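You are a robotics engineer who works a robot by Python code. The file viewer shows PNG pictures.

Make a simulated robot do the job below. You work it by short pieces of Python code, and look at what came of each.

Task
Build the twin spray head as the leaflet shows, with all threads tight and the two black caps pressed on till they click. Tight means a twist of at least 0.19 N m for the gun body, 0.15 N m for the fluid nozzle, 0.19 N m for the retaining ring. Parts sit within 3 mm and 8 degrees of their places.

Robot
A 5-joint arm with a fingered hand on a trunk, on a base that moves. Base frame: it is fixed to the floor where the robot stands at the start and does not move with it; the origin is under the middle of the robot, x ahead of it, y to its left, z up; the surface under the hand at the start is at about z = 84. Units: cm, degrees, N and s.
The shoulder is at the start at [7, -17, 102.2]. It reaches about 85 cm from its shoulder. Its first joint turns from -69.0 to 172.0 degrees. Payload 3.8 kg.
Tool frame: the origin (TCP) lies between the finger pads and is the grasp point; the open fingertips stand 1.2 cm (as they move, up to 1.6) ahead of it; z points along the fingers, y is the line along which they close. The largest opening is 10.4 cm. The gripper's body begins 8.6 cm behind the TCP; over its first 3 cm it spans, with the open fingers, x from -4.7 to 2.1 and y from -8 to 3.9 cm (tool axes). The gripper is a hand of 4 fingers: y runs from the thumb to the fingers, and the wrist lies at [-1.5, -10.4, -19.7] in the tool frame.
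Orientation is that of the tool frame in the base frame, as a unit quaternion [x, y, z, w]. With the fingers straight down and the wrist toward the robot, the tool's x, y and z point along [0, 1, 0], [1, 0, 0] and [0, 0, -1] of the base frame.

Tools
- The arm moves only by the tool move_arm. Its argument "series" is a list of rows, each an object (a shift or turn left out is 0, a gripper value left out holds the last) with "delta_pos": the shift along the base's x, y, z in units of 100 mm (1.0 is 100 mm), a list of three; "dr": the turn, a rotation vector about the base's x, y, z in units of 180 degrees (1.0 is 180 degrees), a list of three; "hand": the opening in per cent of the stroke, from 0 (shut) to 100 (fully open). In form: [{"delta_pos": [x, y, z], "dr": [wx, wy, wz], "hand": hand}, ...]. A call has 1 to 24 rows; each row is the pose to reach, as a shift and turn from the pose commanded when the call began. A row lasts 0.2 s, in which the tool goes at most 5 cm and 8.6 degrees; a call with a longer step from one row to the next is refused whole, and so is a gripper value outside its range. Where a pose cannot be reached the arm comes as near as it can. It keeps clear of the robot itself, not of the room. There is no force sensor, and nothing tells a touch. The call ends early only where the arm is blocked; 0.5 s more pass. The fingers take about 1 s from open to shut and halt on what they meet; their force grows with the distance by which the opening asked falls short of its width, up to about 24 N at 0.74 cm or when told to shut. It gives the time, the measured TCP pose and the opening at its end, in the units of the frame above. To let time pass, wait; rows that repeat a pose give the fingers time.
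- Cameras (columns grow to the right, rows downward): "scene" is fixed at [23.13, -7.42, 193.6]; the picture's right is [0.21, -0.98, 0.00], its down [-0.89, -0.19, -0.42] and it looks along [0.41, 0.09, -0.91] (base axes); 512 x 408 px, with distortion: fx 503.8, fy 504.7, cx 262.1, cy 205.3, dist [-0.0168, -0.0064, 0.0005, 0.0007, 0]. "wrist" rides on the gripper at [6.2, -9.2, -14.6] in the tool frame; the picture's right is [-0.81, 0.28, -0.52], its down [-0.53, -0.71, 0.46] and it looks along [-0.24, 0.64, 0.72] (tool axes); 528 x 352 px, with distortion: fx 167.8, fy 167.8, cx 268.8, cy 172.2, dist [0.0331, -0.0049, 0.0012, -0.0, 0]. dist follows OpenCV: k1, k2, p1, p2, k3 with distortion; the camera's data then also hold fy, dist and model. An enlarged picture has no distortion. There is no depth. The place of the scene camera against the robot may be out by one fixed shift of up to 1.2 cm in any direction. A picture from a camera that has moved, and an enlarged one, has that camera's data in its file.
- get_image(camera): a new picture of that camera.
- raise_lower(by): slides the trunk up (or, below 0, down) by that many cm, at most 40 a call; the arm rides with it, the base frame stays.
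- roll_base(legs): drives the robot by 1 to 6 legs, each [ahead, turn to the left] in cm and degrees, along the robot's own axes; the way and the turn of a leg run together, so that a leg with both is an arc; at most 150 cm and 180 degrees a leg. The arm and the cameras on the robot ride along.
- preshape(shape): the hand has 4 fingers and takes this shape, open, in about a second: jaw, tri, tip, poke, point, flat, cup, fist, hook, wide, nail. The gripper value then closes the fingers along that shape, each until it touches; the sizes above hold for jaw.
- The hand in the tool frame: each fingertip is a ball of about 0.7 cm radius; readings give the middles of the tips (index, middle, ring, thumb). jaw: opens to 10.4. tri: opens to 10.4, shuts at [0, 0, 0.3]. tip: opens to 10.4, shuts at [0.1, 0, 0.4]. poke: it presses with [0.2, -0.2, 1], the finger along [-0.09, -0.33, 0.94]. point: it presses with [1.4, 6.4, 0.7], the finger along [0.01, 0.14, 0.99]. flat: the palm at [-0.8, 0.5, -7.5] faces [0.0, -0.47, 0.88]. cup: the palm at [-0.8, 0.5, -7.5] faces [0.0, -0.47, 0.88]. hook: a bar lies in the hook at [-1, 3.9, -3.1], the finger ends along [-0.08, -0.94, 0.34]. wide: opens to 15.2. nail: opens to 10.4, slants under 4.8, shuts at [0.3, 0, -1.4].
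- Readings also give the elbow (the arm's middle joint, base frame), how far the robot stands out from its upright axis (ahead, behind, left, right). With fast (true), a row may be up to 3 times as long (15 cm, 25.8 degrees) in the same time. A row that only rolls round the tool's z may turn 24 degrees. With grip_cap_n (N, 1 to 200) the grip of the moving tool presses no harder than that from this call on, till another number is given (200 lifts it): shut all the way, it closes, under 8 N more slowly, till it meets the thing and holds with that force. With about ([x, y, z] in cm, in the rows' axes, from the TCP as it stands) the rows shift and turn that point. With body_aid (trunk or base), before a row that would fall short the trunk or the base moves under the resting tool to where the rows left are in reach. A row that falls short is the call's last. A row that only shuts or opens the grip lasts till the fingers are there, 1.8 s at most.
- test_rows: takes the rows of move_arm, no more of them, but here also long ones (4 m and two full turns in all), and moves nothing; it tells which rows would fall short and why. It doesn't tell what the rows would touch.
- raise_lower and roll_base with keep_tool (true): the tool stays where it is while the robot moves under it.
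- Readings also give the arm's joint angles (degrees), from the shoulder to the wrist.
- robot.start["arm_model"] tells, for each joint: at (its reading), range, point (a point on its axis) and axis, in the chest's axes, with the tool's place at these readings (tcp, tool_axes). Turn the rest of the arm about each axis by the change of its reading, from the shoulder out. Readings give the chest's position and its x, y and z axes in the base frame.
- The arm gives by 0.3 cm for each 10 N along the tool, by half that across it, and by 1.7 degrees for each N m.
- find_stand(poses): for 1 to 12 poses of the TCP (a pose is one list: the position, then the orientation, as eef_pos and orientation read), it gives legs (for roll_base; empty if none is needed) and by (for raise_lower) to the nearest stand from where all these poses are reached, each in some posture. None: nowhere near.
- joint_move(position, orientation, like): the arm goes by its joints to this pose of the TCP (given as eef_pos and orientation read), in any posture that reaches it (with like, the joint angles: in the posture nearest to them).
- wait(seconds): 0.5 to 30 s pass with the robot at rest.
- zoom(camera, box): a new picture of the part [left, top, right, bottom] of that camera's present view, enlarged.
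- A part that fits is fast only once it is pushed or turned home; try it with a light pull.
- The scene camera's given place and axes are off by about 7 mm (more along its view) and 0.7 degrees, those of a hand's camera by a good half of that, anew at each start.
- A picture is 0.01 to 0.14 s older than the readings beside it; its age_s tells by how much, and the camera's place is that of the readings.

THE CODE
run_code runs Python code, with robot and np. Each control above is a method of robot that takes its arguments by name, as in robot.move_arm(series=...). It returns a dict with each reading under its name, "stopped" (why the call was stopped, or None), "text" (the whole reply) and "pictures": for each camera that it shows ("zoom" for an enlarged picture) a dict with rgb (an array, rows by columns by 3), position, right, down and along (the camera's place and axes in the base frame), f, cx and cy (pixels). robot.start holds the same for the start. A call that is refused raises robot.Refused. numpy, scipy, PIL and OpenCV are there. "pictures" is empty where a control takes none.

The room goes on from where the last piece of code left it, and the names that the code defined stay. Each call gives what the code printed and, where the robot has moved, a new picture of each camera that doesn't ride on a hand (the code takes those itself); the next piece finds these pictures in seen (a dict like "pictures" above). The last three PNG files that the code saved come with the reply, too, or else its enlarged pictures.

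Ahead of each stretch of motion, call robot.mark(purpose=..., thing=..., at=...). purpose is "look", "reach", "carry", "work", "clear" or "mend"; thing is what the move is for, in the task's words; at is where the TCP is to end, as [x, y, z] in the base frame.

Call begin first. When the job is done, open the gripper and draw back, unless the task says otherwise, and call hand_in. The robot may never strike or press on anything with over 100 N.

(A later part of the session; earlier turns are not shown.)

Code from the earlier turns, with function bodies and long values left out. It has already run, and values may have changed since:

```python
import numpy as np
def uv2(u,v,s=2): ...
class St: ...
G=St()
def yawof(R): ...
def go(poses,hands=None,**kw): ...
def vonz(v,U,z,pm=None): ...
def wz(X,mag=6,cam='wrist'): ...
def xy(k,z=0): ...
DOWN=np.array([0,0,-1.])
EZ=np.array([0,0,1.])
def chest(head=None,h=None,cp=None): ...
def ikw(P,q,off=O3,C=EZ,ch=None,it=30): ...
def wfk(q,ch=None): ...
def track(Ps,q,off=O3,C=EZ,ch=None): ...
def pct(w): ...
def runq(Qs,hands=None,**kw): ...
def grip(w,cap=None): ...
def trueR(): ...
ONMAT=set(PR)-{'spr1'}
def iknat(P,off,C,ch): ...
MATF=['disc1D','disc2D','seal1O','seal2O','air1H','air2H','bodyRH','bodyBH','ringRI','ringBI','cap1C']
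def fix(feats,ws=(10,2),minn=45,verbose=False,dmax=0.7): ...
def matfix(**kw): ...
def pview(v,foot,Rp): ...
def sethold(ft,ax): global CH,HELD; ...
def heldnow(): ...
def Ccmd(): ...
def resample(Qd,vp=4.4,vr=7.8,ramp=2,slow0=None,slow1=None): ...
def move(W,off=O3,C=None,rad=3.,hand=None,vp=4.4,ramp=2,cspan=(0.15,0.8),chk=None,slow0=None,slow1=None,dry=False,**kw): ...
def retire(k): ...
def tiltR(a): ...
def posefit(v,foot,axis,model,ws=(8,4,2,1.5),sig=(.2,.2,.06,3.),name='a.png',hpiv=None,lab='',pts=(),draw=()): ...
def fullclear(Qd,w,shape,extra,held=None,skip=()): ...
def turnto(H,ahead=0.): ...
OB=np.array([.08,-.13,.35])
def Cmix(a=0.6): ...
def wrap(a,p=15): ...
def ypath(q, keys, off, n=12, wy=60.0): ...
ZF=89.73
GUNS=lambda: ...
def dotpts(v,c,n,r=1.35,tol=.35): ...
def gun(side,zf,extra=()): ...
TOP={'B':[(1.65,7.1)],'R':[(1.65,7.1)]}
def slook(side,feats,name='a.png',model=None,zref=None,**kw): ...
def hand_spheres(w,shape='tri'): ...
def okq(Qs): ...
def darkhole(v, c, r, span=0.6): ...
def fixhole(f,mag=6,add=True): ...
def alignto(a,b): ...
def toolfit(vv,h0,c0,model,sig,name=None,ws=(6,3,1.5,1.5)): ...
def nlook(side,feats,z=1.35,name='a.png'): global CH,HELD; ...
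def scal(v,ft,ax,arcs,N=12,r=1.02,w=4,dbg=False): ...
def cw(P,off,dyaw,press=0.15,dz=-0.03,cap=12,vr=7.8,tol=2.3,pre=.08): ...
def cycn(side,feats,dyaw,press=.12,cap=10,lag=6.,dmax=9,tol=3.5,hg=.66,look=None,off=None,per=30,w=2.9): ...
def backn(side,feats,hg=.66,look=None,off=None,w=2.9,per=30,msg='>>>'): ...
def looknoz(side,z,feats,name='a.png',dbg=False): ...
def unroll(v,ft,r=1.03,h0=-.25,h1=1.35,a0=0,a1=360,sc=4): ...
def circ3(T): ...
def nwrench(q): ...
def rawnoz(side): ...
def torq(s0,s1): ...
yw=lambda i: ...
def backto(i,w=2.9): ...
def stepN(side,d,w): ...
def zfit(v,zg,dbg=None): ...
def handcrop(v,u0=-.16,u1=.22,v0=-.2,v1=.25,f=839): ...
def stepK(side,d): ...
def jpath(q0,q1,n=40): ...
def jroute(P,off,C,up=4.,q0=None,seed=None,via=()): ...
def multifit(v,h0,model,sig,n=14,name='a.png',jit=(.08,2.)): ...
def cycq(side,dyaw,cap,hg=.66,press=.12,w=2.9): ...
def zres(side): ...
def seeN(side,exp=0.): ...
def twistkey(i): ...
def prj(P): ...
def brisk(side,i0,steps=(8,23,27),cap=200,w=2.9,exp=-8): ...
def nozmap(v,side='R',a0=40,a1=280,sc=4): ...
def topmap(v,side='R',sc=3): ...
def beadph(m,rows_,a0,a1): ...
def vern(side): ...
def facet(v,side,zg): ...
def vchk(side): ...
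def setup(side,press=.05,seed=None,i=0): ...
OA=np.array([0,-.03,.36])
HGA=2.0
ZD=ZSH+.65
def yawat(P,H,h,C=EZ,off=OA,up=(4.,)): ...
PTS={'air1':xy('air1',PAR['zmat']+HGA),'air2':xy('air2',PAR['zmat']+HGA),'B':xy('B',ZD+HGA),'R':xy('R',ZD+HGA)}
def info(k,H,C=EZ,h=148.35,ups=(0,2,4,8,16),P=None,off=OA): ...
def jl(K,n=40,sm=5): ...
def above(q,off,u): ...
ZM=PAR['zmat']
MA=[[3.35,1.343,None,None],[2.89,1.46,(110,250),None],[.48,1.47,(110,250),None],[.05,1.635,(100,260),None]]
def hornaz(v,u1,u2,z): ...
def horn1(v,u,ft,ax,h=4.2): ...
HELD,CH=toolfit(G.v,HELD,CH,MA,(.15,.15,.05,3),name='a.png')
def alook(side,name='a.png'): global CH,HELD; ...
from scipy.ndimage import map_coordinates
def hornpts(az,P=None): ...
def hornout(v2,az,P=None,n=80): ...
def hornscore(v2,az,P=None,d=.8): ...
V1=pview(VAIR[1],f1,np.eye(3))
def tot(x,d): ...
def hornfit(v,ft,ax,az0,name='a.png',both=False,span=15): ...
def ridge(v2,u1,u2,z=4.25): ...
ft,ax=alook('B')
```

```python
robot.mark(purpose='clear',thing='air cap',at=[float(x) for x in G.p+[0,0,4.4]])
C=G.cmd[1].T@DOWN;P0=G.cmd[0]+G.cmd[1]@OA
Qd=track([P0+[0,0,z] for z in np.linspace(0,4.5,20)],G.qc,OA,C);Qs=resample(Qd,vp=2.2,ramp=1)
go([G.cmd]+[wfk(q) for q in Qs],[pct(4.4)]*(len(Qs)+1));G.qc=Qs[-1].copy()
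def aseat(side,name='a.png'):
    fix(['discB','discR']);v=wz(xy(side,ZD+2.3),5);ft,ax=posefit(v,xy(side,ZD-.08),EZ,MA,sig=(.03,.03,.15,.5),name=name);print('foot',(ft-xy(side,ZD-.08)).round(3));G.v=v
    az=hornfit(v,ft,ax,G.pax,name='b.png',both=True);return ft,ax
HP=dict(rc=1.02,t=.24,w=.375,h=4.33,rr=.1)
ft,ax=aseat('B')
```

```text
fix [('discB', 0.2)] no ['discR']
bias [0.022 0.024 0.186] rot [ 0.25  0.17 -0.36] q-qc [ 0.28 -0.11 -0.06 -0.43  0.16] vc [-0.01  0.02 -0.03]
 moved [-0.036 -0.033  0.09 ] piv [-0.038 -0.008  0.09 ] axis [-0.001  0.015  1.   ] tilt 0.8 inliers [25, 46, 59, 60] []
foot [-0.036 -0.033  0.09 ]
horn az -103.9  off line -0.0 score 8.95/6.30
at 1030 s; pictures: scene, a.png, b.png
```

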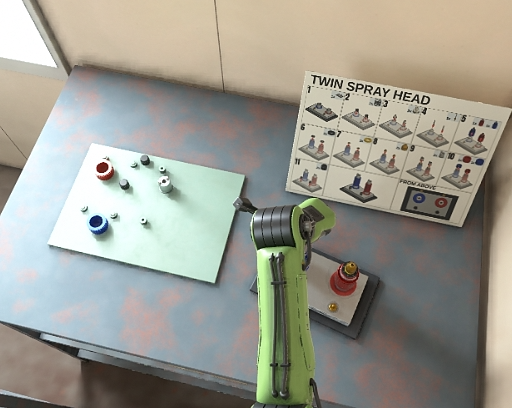

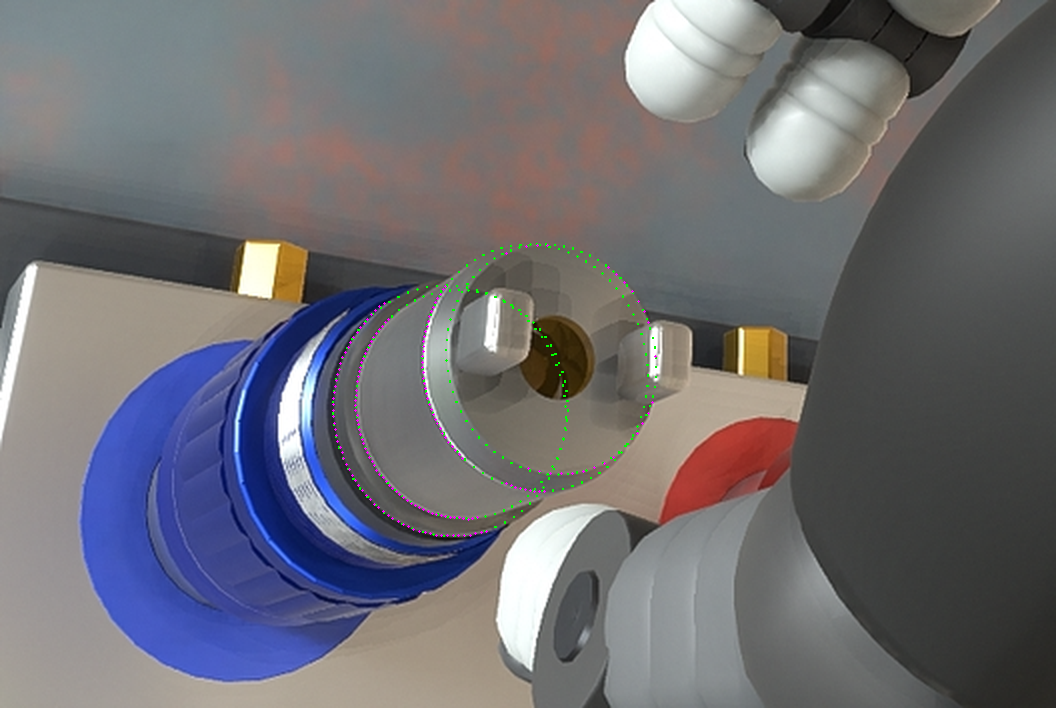

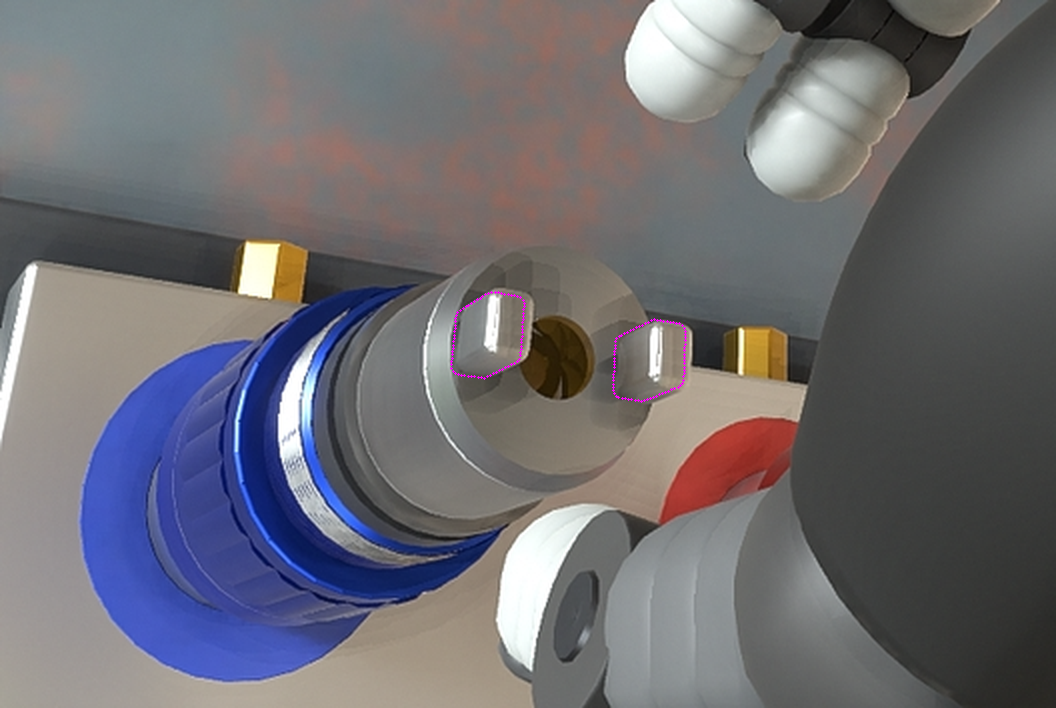

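```python
TOP['B']=TOP['B']+[(1.65,7.6),(1.47,10.45),(1.3,11.4)]
robot.mark(purpose='reach',thing='air cap',at=[float(x) for x in PTS['air2']+[0,0,.35]])
turnto(58);CA=EZ.copy();G.bias=np.array([.08,.2,.2])
qg=iknat(PTS['air2']-G.bias,OA,CA,chest());qc1=above(qg,OA,4.2);qc2=above(qg,OA,7)
print(qg.round(),yawof(wfk(qg)[1]),qc1.round(),(wfk(qc1)[1].T@DOWN).round(3))
Qd=jl([G.qc,qc2,qc1]);cl=fullclear(Qd,4.4,'tri',GUNS());print(cl)
Qs=resample(Qd);t=okq(Qs)['text'];print(len(Qs),t[:30])
assert t.startswith('every') and min([c[0] for c in cl.values()]+[9])>.6
runq(Qs,[pct(4.4)]*len(Qs));matfix(verbose=True,minn=50)
v=wz(xy('air2',ZM+2.4),5);f2,ax=posefit(v,xy('air2',ZM),EZ,MA,sig=(.2,.2,.02,.3));hornfit(v,f2,ax,-46,name='b.png',both=True)
```

```text
base [  1.08   16.65  148.217] 58.36 t 1033.0 q-qc [ 0.48 -0.21 -0.16 -0.53  0.06]
[ 23.  31.  30. -31.  52.] -0.9713006557978702 [ 14.  34.  51. -45.  56.] [ 0.026 -0.039  0.999]
{'air2': (1.88, 0.99)}
9 every row is in reach
fingerti
  air2H [-0.15  0.14] -0.012 54 0.28 ok
  ringRI [-0.05  0.09] 0.006 90 0.15 ok
  cap1C [-0.03  0.09] 0.016 73 0.41 ok
fix [('air2H', 1.7), ('ringRI', 0.5), ('cap1C', 1.4)] no []
bias [-0.054  0.233  0.173] rot [-0.    0.39 -0.32] q-qc [ 0.63 -0.31 -0.48 -0.26 -0.03] vc [ 0.06 -0.07  0.06]
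 moved [ 0.04  -0.053  0.022] piv [ 0.044 -0.052  0.022] axis [0.002 0.    1.   ] tilt 0.1 inliers [48, 33, 58, 42] []
horn az -46.5  off line 57.4 score 10.01/5.63
at 1035 s; pictures: scene, a.png, b.png
```

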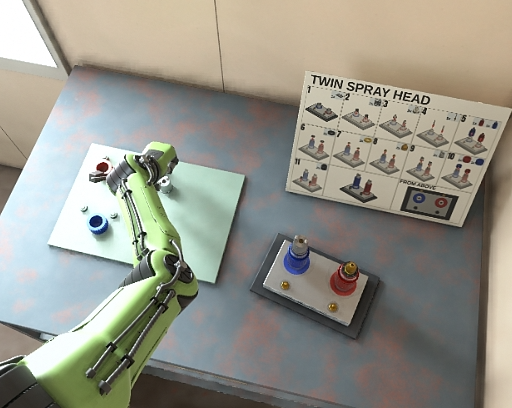

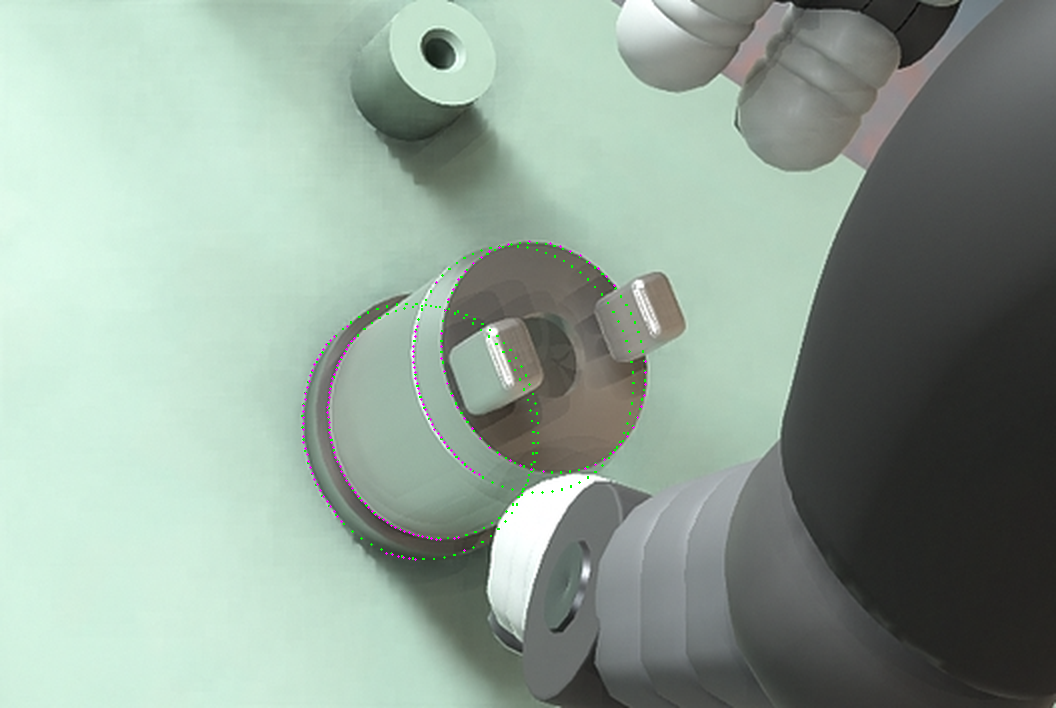

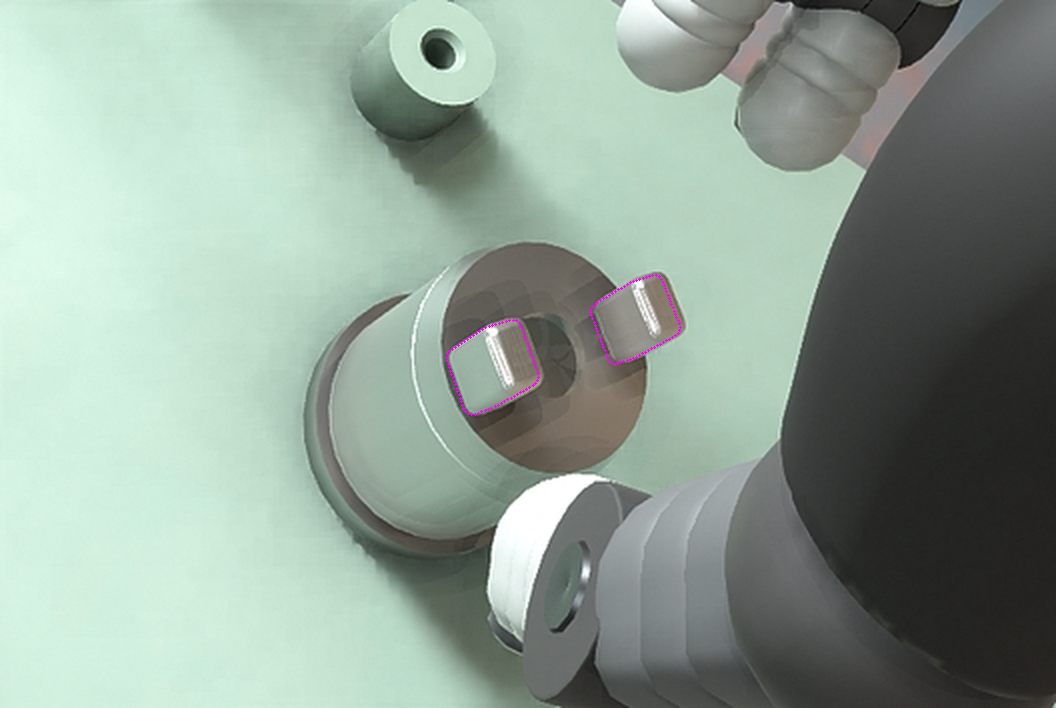

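```python
Pg=f2*[1,1,0]+[0,0,ZM+HGA];G.bias=np.array([0,.22,.2])
qg=iknat(Pg-G.bias,OA,CA,chest());yg=yawof(wfk(qg)[1])
Qd=ypath(G.qc,[(Pg,yg,CA)],OA);print(Qd[-1]-qg,yg,fullclear(Qd,4.4,'tri',GUNS()))
runq(resample(Qd,vp=2.2,ramp=1));grip(0,7)
fix(['cap1C','ringRI']);v=wz(f2+[0,0,2.4],5);ft,ax=posefit(v,f2,EZ,MA,sig=(.2,.2,.03,1.));sethold(ft,ax);G.v=v;yp=yawof(trueR());az=hornfit(v,ft,ax,134,name='b.png')
retire('air2');ONMAT.discard('air2');MATF.remove('air2H')
need=yp-57.4+1.;print('need yaw',need)
for H in (16,17,18):
    ch=chest(H);print(H,yawof(wfk(iknat(xy('R',ZD)-[.1,.1,.25],HELD,EZ,ch),ch)[1]));info('R',H,ups=(3.6,5,6))
```

```text
[-0.001  0.     0.002 -0.001  0.   ] -1.0994841558400297 {'holder': (0.45, 0.92), 'air2': (0.69, 0.92), 'table': (1.64, 0.92)}
opening 2.3 [[0.86, 1.57, 0.44], [-0.82, 1.52, 0.41], [-2.52, -0.65, -5.65], [0.07, -2.24, 0.29]]
fix [('cap1C', 0.3), ('ringRI', 0.3)] no []
bias [-0.16   0.2    0.301] rot [-0.17  0.42 -0.41] q-qc [-0.1  -0.12  0.97 -1.3   0.2 ] vc [0.05 0.08 0.08]
 moved [-0.02  -0.111 -0.015] piv [-0.014 -0.153 -0.015] axis [ 0.004 -0.024  1.   ] tilt 1.4 inliers [5, 40, 3, 22] []
HELD [-0.08   0.13   2.453] CH [0.027 0.003 1.   ]
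horn az 138.5  off line 62.4 score 3.97/2.40
need yaw -57.909797795211
16 -53.68484893664384
R H16  | +3 yaw -61 [  7.  36.  90. -88.  76.] | +5 yaw -64 [  8.  36.  92. -92.  77.] | +6 yaw -66 [  9.  37.  92. -95.  78.]
17 -56.585627799772745
R H17  | +3 yaw -65 [  7.  37.  90. -90.  80.] | +5 yaw -68 [  8.  37.  91. -95.  81.] | +6 yaw -71 [  9.  37.  92. -97.  83.]
18 -59.939797295048734
R H18  | +3 yaw -70 [  7.  37.  89. -93.  84.] | +5 yaw -73 [  9.  37.  90. -97.  86.] | +6 yaw -76 [  10.   38.   90. -100.   87.]
at 1038 s; pictures: scene, a.png, b.png
```

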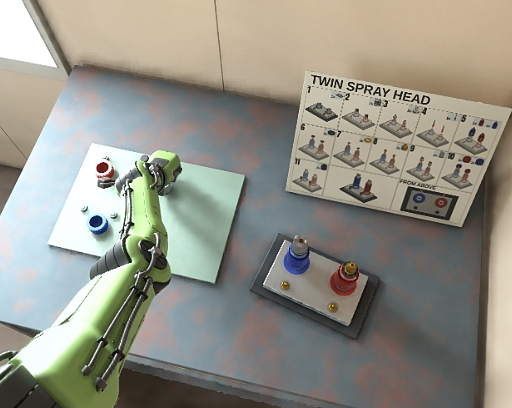

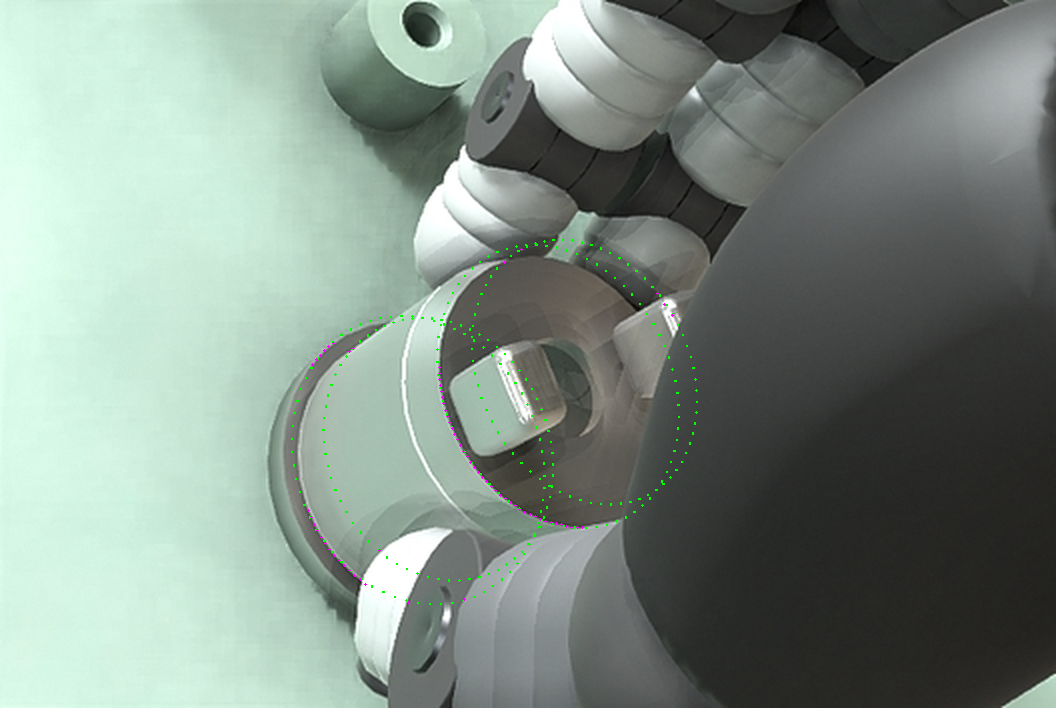

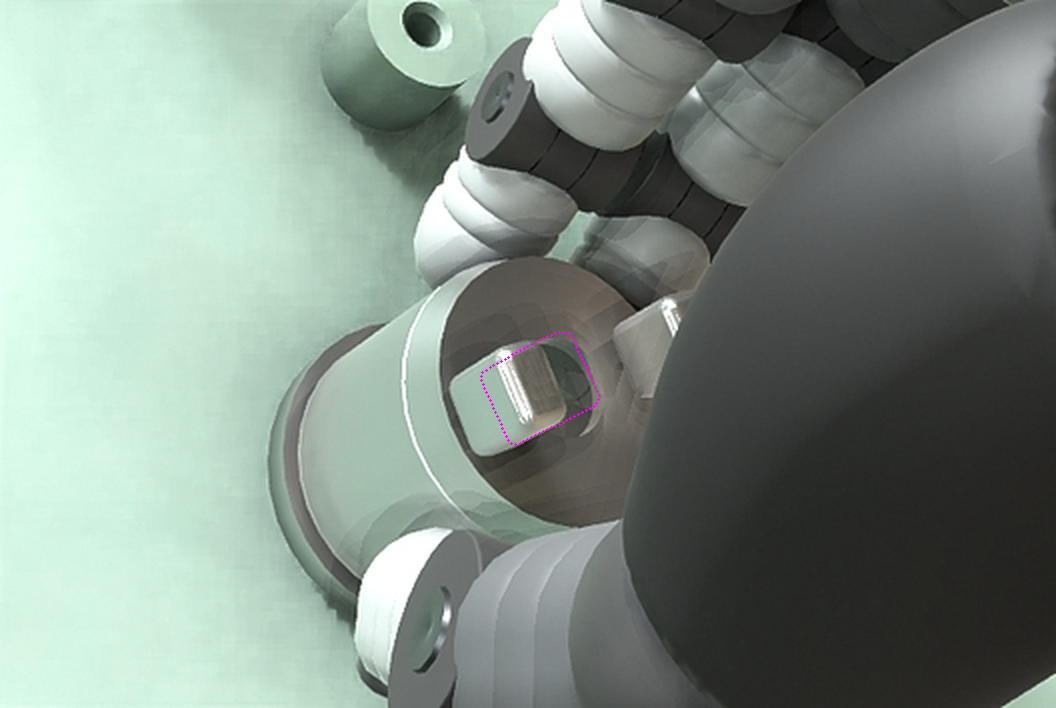

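```python
HELD,CH=multifit(v,[0.05,-.35,2.42],MA,(.15,.15,.03,2.));print(HELD,CH);ft,ax=heldnow();print(ft-f2,ax);az=hornfit(v,ft,ax,134,name='b.png')
```

```text
[(np.int64(159), array([ 0.08, -0.23]), array([0.003, 0.007])), (np.int64(159), array([ 0.08, -0.23]), array([0.003, 0.007])), (np.int64(159), array([ 0.08, -0.23]), array([0.003, 0.007])), (np.int64(159), array([ 0.08, -0.23]), array([0.003, 0.007]))]
[ 0.077 -0.231  2.423] [0.003 0.007 1.   ]
[-0.377  0.055  0.018] [0. 0. 1.]
horn az 132.5  off line 56.4 score 5.89/2.80
at 1038 s; pictures: a.png, b.png
```

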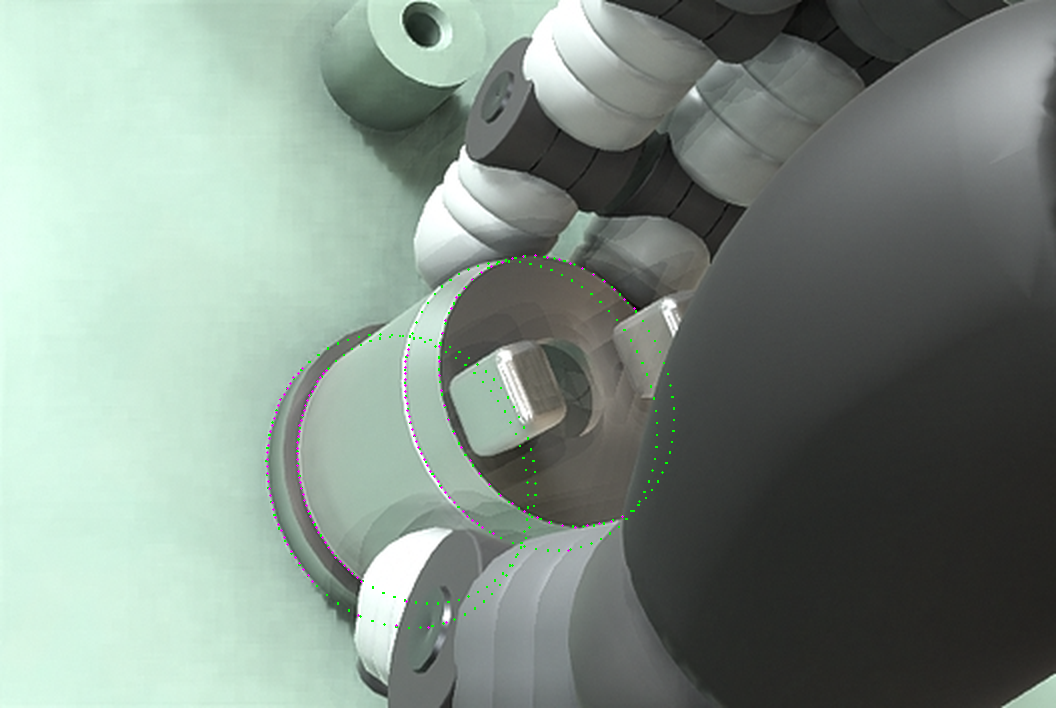

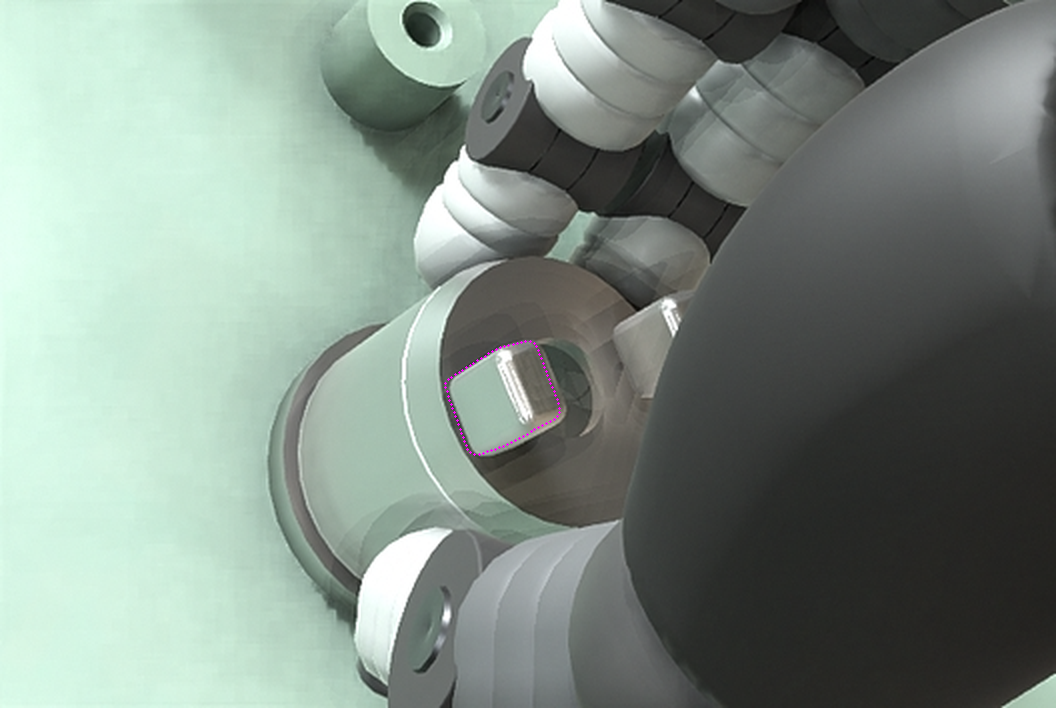

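```python
ch=chest(17.3);qtop=iknat(xy('R',102.6)-[.1,.1,.2],HELD,CH,ch);print(qtop.round())
qa=above(G.qc,OA,2);qb=above(G.qc,OA,4.5)
Qd=jl([G.qc,qa,qb,qtop]);cl=fullclear(Qd[20:],2.9,'tri',GUNS(),held=[(.5,1.7)]);print(cl)
Qs=resample(Qd,slow0=(1.,.9));t=okq(Qs)['text'];print(len(Qs),t[:30]);assert t.startswith('every')
robot.mark(purpose='carry',thing='air cap',at=[float(x) for x in xy('R',ZD+2.4)])
runq(Qs);print(G.st['opening']);turnto(17.1)
ft,ax=alook('R');az=hornfit(G.v,ft,ax,132.5+yawof(trueR())+1.5,name='b.png')
```

```text
[ 10.  37.  90. -99.  86.]
{'table': (2.61, 0.0), 'holder': (2.96, 0.0)}
10 every row is in reach
fingerti
2.31
base [  1.1    16.71  148.199] 16.09 t 1042.7 q-qc [ 0.51 -0.25 -0.33 -0.28  0.33]
fix [('discB', 0.2), ('discR', 0.3)] no []
bias [0.158 0.102 0.18 ] rot [ 0.3  -0.01 -0.55] q-qc [ 0.51 -0.25 -0.33 -0.28  0.33] vc [-0.06 -0.07 -0.07]
HELD [ 0.097 -0.174  2.321] [0.006 0.018 1.   ] foot off [-0.609 -1.191  5.852] [-0.006  0.004  1.   ] yaw -76.6 2.32
horn az 58.4  off line -17.7 score 5.65/4.21
at 1043 s; pictures: scene, a.png, b.png
```

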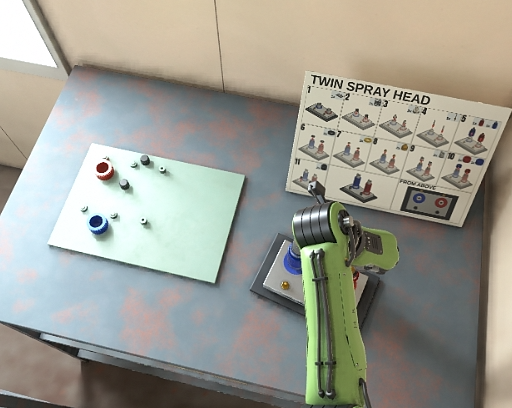

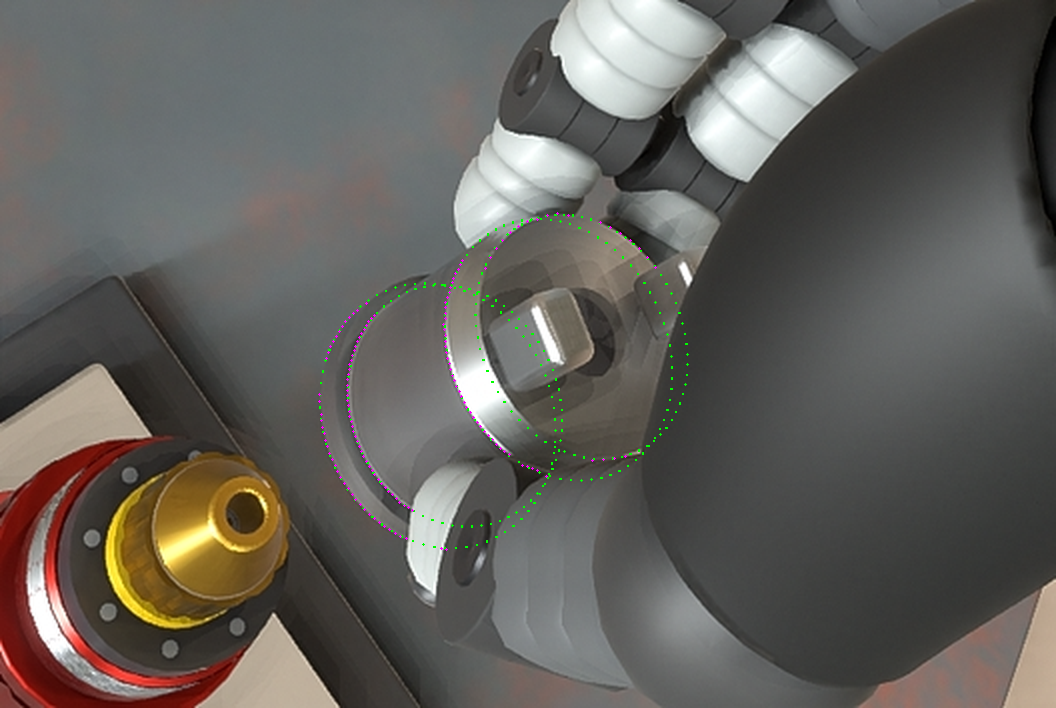

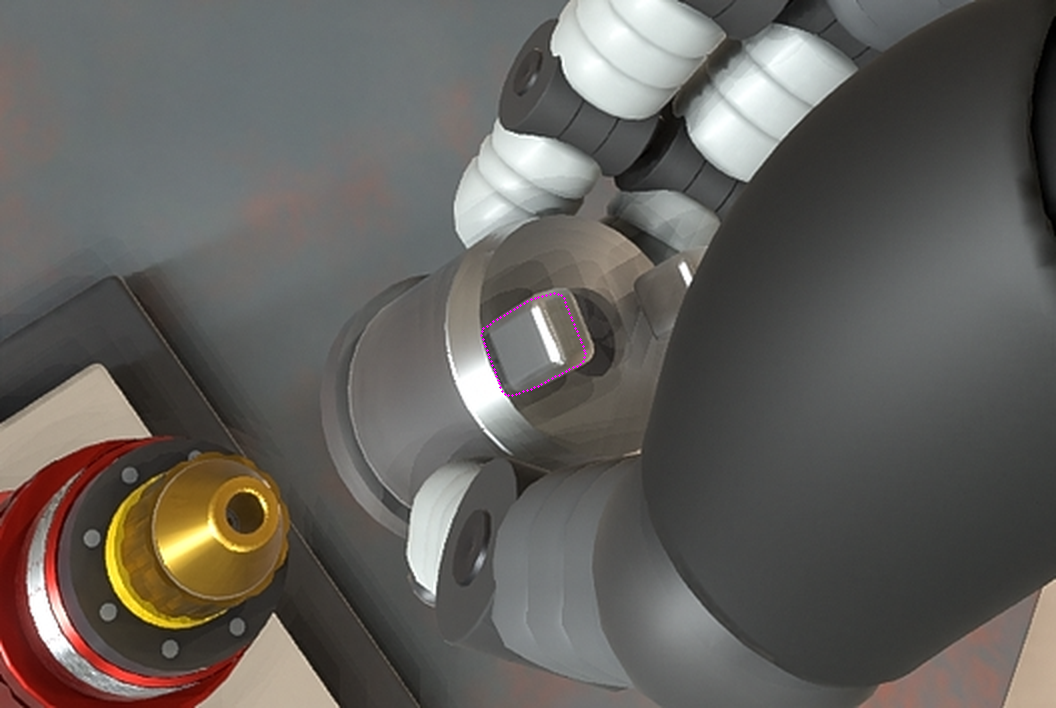

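```python
def alook(side,name='a.png',z=2.39):
    global HELD,CH
    fix(['discB','discR']);ft,ax=heldnow();G.v=wz(ft+ax*2,4.5)
    HELD,CH=toolfit(G.v,np.r_[HELD[:2],z],CH,MA,(.15,.15,.03,3),name=name);ft,ax=heldnow();print('HELD',HELD.round(3),CH.round(3),'foot off',(ft-xy(side,ZD)).round(3),ax.round(3),'yaw %.1f'%yawof(trueR()),G.st['opening']);return ft,ax
HELD,CH=toolfit(G.v,np.r_[HELD[:2],2.39],CH,MA,(.15,.15,.03,3));print(HELD,CH)
C=Ccmd();q,e=ikw(xy('R',ZD)-G.bias,G.qc,HELD,C);print('final yaw',yawof(wfk(q)[1]))
move([xy('R',ZD+3.6),xy('R',ZD+1.7)],HELD,C,rad=.8,vp=1.5,ramp=1)
ft,ax=alook('R');az=hornfit(G.v,ft,ax,132.5+yawof(trueR())+1.5,name='b.png')
```

```text
[ 0.083 -0.151  2.375] [0.007 0.016 1.   ]
final yaw -56.407656833392856
fix [('discB', 0.3), ('discR', 0.2)] no []
bias [0.034 0.103 0.178] rot [ 0.53 -0.03 -0.8 ] q-qc [ 0.43 -0.25 -0.06 -0.53  0.48] vc [ 0.04  0.06 -0.07]
HELD [ 0.105 -0.161  2.366] [0.006 0.015 1.   ] foot off [-0.106  0.043  1.71 ] [-0.001 -0.004  1.   ] yaw -61.0 2.32
horn az 75.0  off line -1.1 score 5.97/4.27
at 1044 s; pictures: scene, a.png, b.png
```

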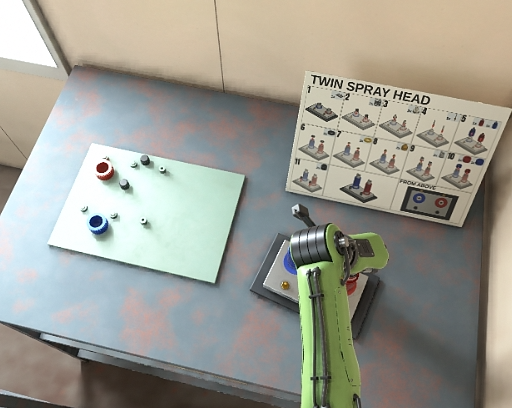

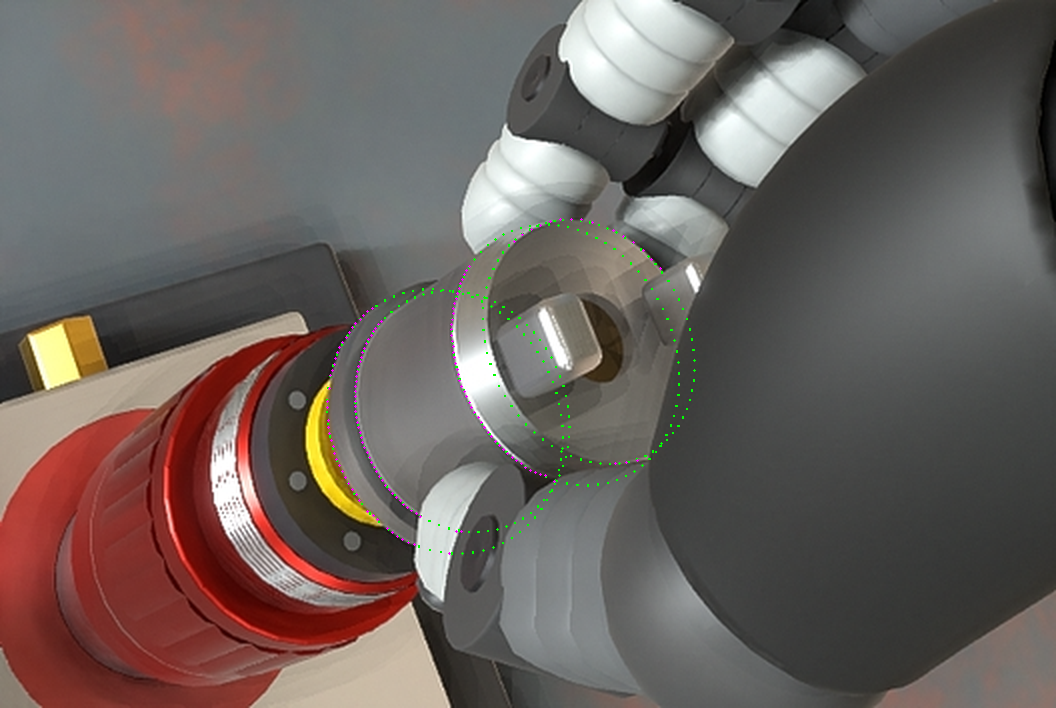

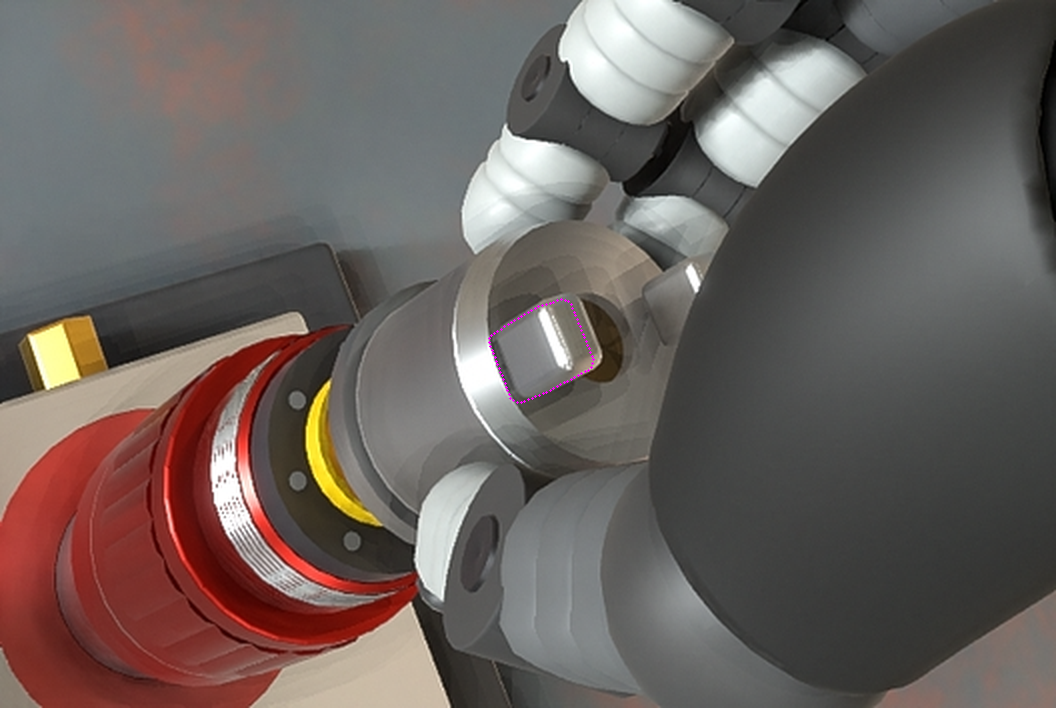

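```python
Qd=ypath(G.qc,[(xy('R',ZD+1.35),-59.6,Ccmd()),(xy('R',ZD-.14),-58.2,Ccmd())],HELD);print((wfk(Qd[-1])[1].T@DOWN).round(3),Ccmd().round(3))
runq(resample(Qd,vp=.8,ramp=1))
ft,ax=alook('R');az=hornfit(G.v,ft,ax,76,name='b.png')
```

```text
[0.005 0.02  1.   ] [0.011 0.007 1.   ]
fix [('discR', 0.1)] no ['discB']
bias [0.093 0.104 0.289] rot [ 0.25  0.05 -0.58] q-qc [ 0.47 -0.2  -0.01 -0.62  0.3 ] vc [-0.01 -0.06  0.  ]
HELD [ 0.096 -0.152  2.365] [0.004 0.015 1.   ] foot off [ 0.056 -0.001 -0.027] [ 0.004 -0.008  1.   ] yaw -58.8 2.31
horn az 77.0  off line 0.9 score 5.94/4.30
at 1045 s; pictures: scene, a.png, b.png
```

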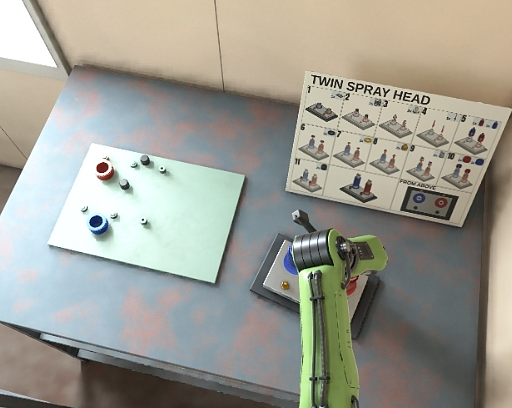

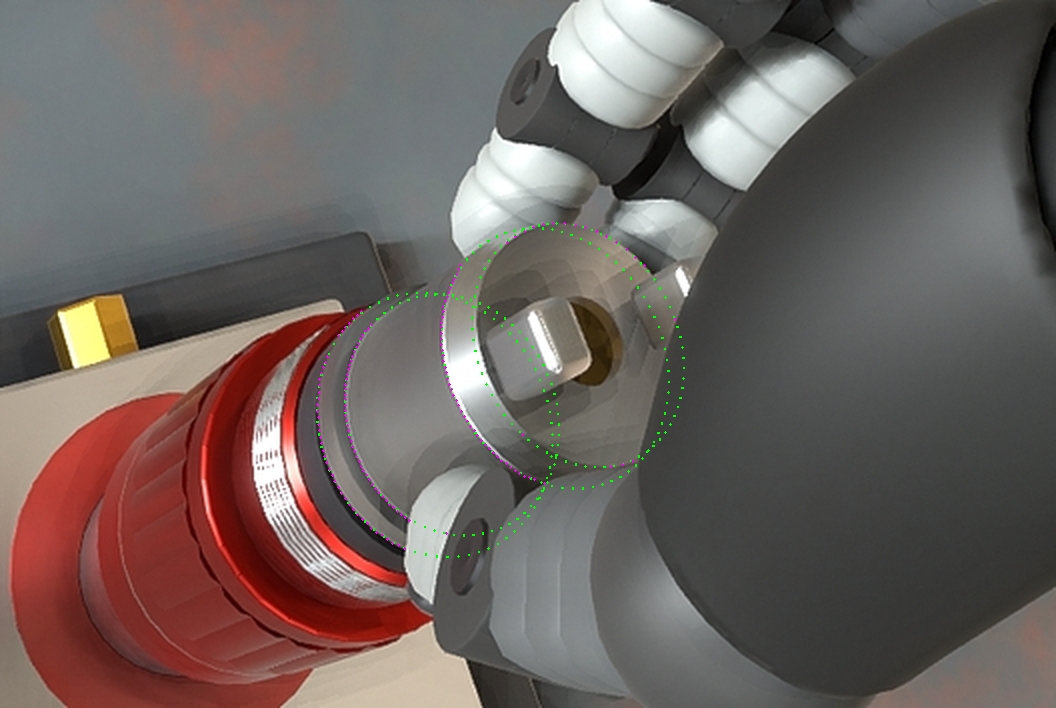

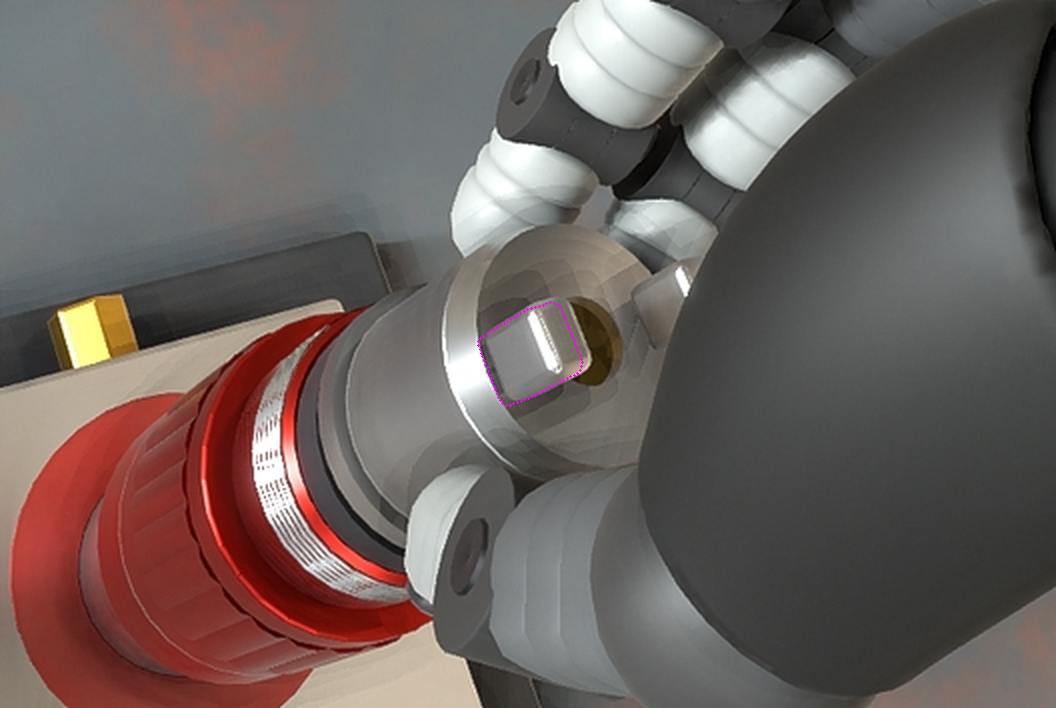

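```python
robot.mark(purpose='clear',thing='air cap',at=[float(x) for x in G.p+[0,0,4.7]])
C=G.cmd[1].T@DOWN;P0=G.cmd[0]+G.cmd[1]@OA
Qd=track([P0+[0,0,z] for z in np.linspace(0,4.7,20)],G.qc,OA,C);Qs=resample(Qd,vp=2.2,ramp=1)
go([G.cmd]+[wfk(q) for q in Qs],[pct(4.4)]*(len(Qs)+1));G.qc=Qs[-1].copy()
ft,ax=aseat('R');TOP['R']=list(TOP['B'])
PTS.update(ringB=xy('ringB',ZM+1.35),ringR=xy('ringR',ZM+1.35),B=xy('B',ZF+5.6+1.35),R=xy('R',ZF+5.6+1.35))
Hs=[15,19,24,28,34,40,50,60,70,80,87]
print('H        ',' '.join('%5d'%H for H in Hs))
for h in (148.3,142,136,130):
    for k in ('ringB','ringR','B','R'):
        ys=[yawat(PTS[k],H,h,off=OB,up=(6.,) if len(k)==1 else (3.,)) for H in Hs];print('%3d %5s'%(h,k),' '.join('    -' if y is None else '%5.0f'%y for y in ys))
```

```text
fix [('discB', 0.3), ('discR', 0.3)] no []
bias [0.11  0.164 0.245] rot [ 0.22 -0.41 -0.55] q-qc [ 0.33 -0.17  0.12 -0.25  0.45] vc [-0.05  0.04  0.09]
 moved [ 0.034  0.037 -0.043] piv [ 0.032  0.041 -0.043] axis [-0.001  0.002  1.   ] tilt 0.2 inliers [46, 28, 60, 55] []
foot [ 0.034  0.037 -0.043]
horn az -104.4  off line -0.5 score 9.57/6.15
H            15    19    24    28    34    40    50    60    70    80    87
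148 ringB     -     -     -     -    35    33    29    25    20     9     -
148 ringR     -     -     -     -     -     -     -     -     -     -     -
148     B   -24   -28   -35   -45     -     -     -     -     -     -     -
148     R   -48   -58     -     -     -     -     -     -     -     -     -
142 ringB     -     -    40    38    36    33    27    20     9     -     -
142 ringR     -     -     -     -     -     -     -     -     5   -13     -
142     B   -29   -35   -47     -     -     -     -     -     -     -     -
142     R   -60     -     -     -     -     -     -     -     -     -     -
136 ringB     -     -    41    39    36    32    25    15    -6     -     -
136 ringR     -     -     -     -     -     -    20    10    -7   -35     -
136     B   -34   -43     -     -     -     -     -     -     -     -     -
136     R     -     -     -     -     -     -     -     -     -     -     -
130 ringB     -     -    43    40    36    31    22     8   -23     -     -
130 ringR     -     -     -     -     -    26    17     5   -16   -49   -62
130     B     -     -     -     -     -     -     -     -     -     -     -
130     R     -     -     -     -     -     -     -     -     -     -     -
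at 1047 s; pictures: scene, a.png, b.png
```

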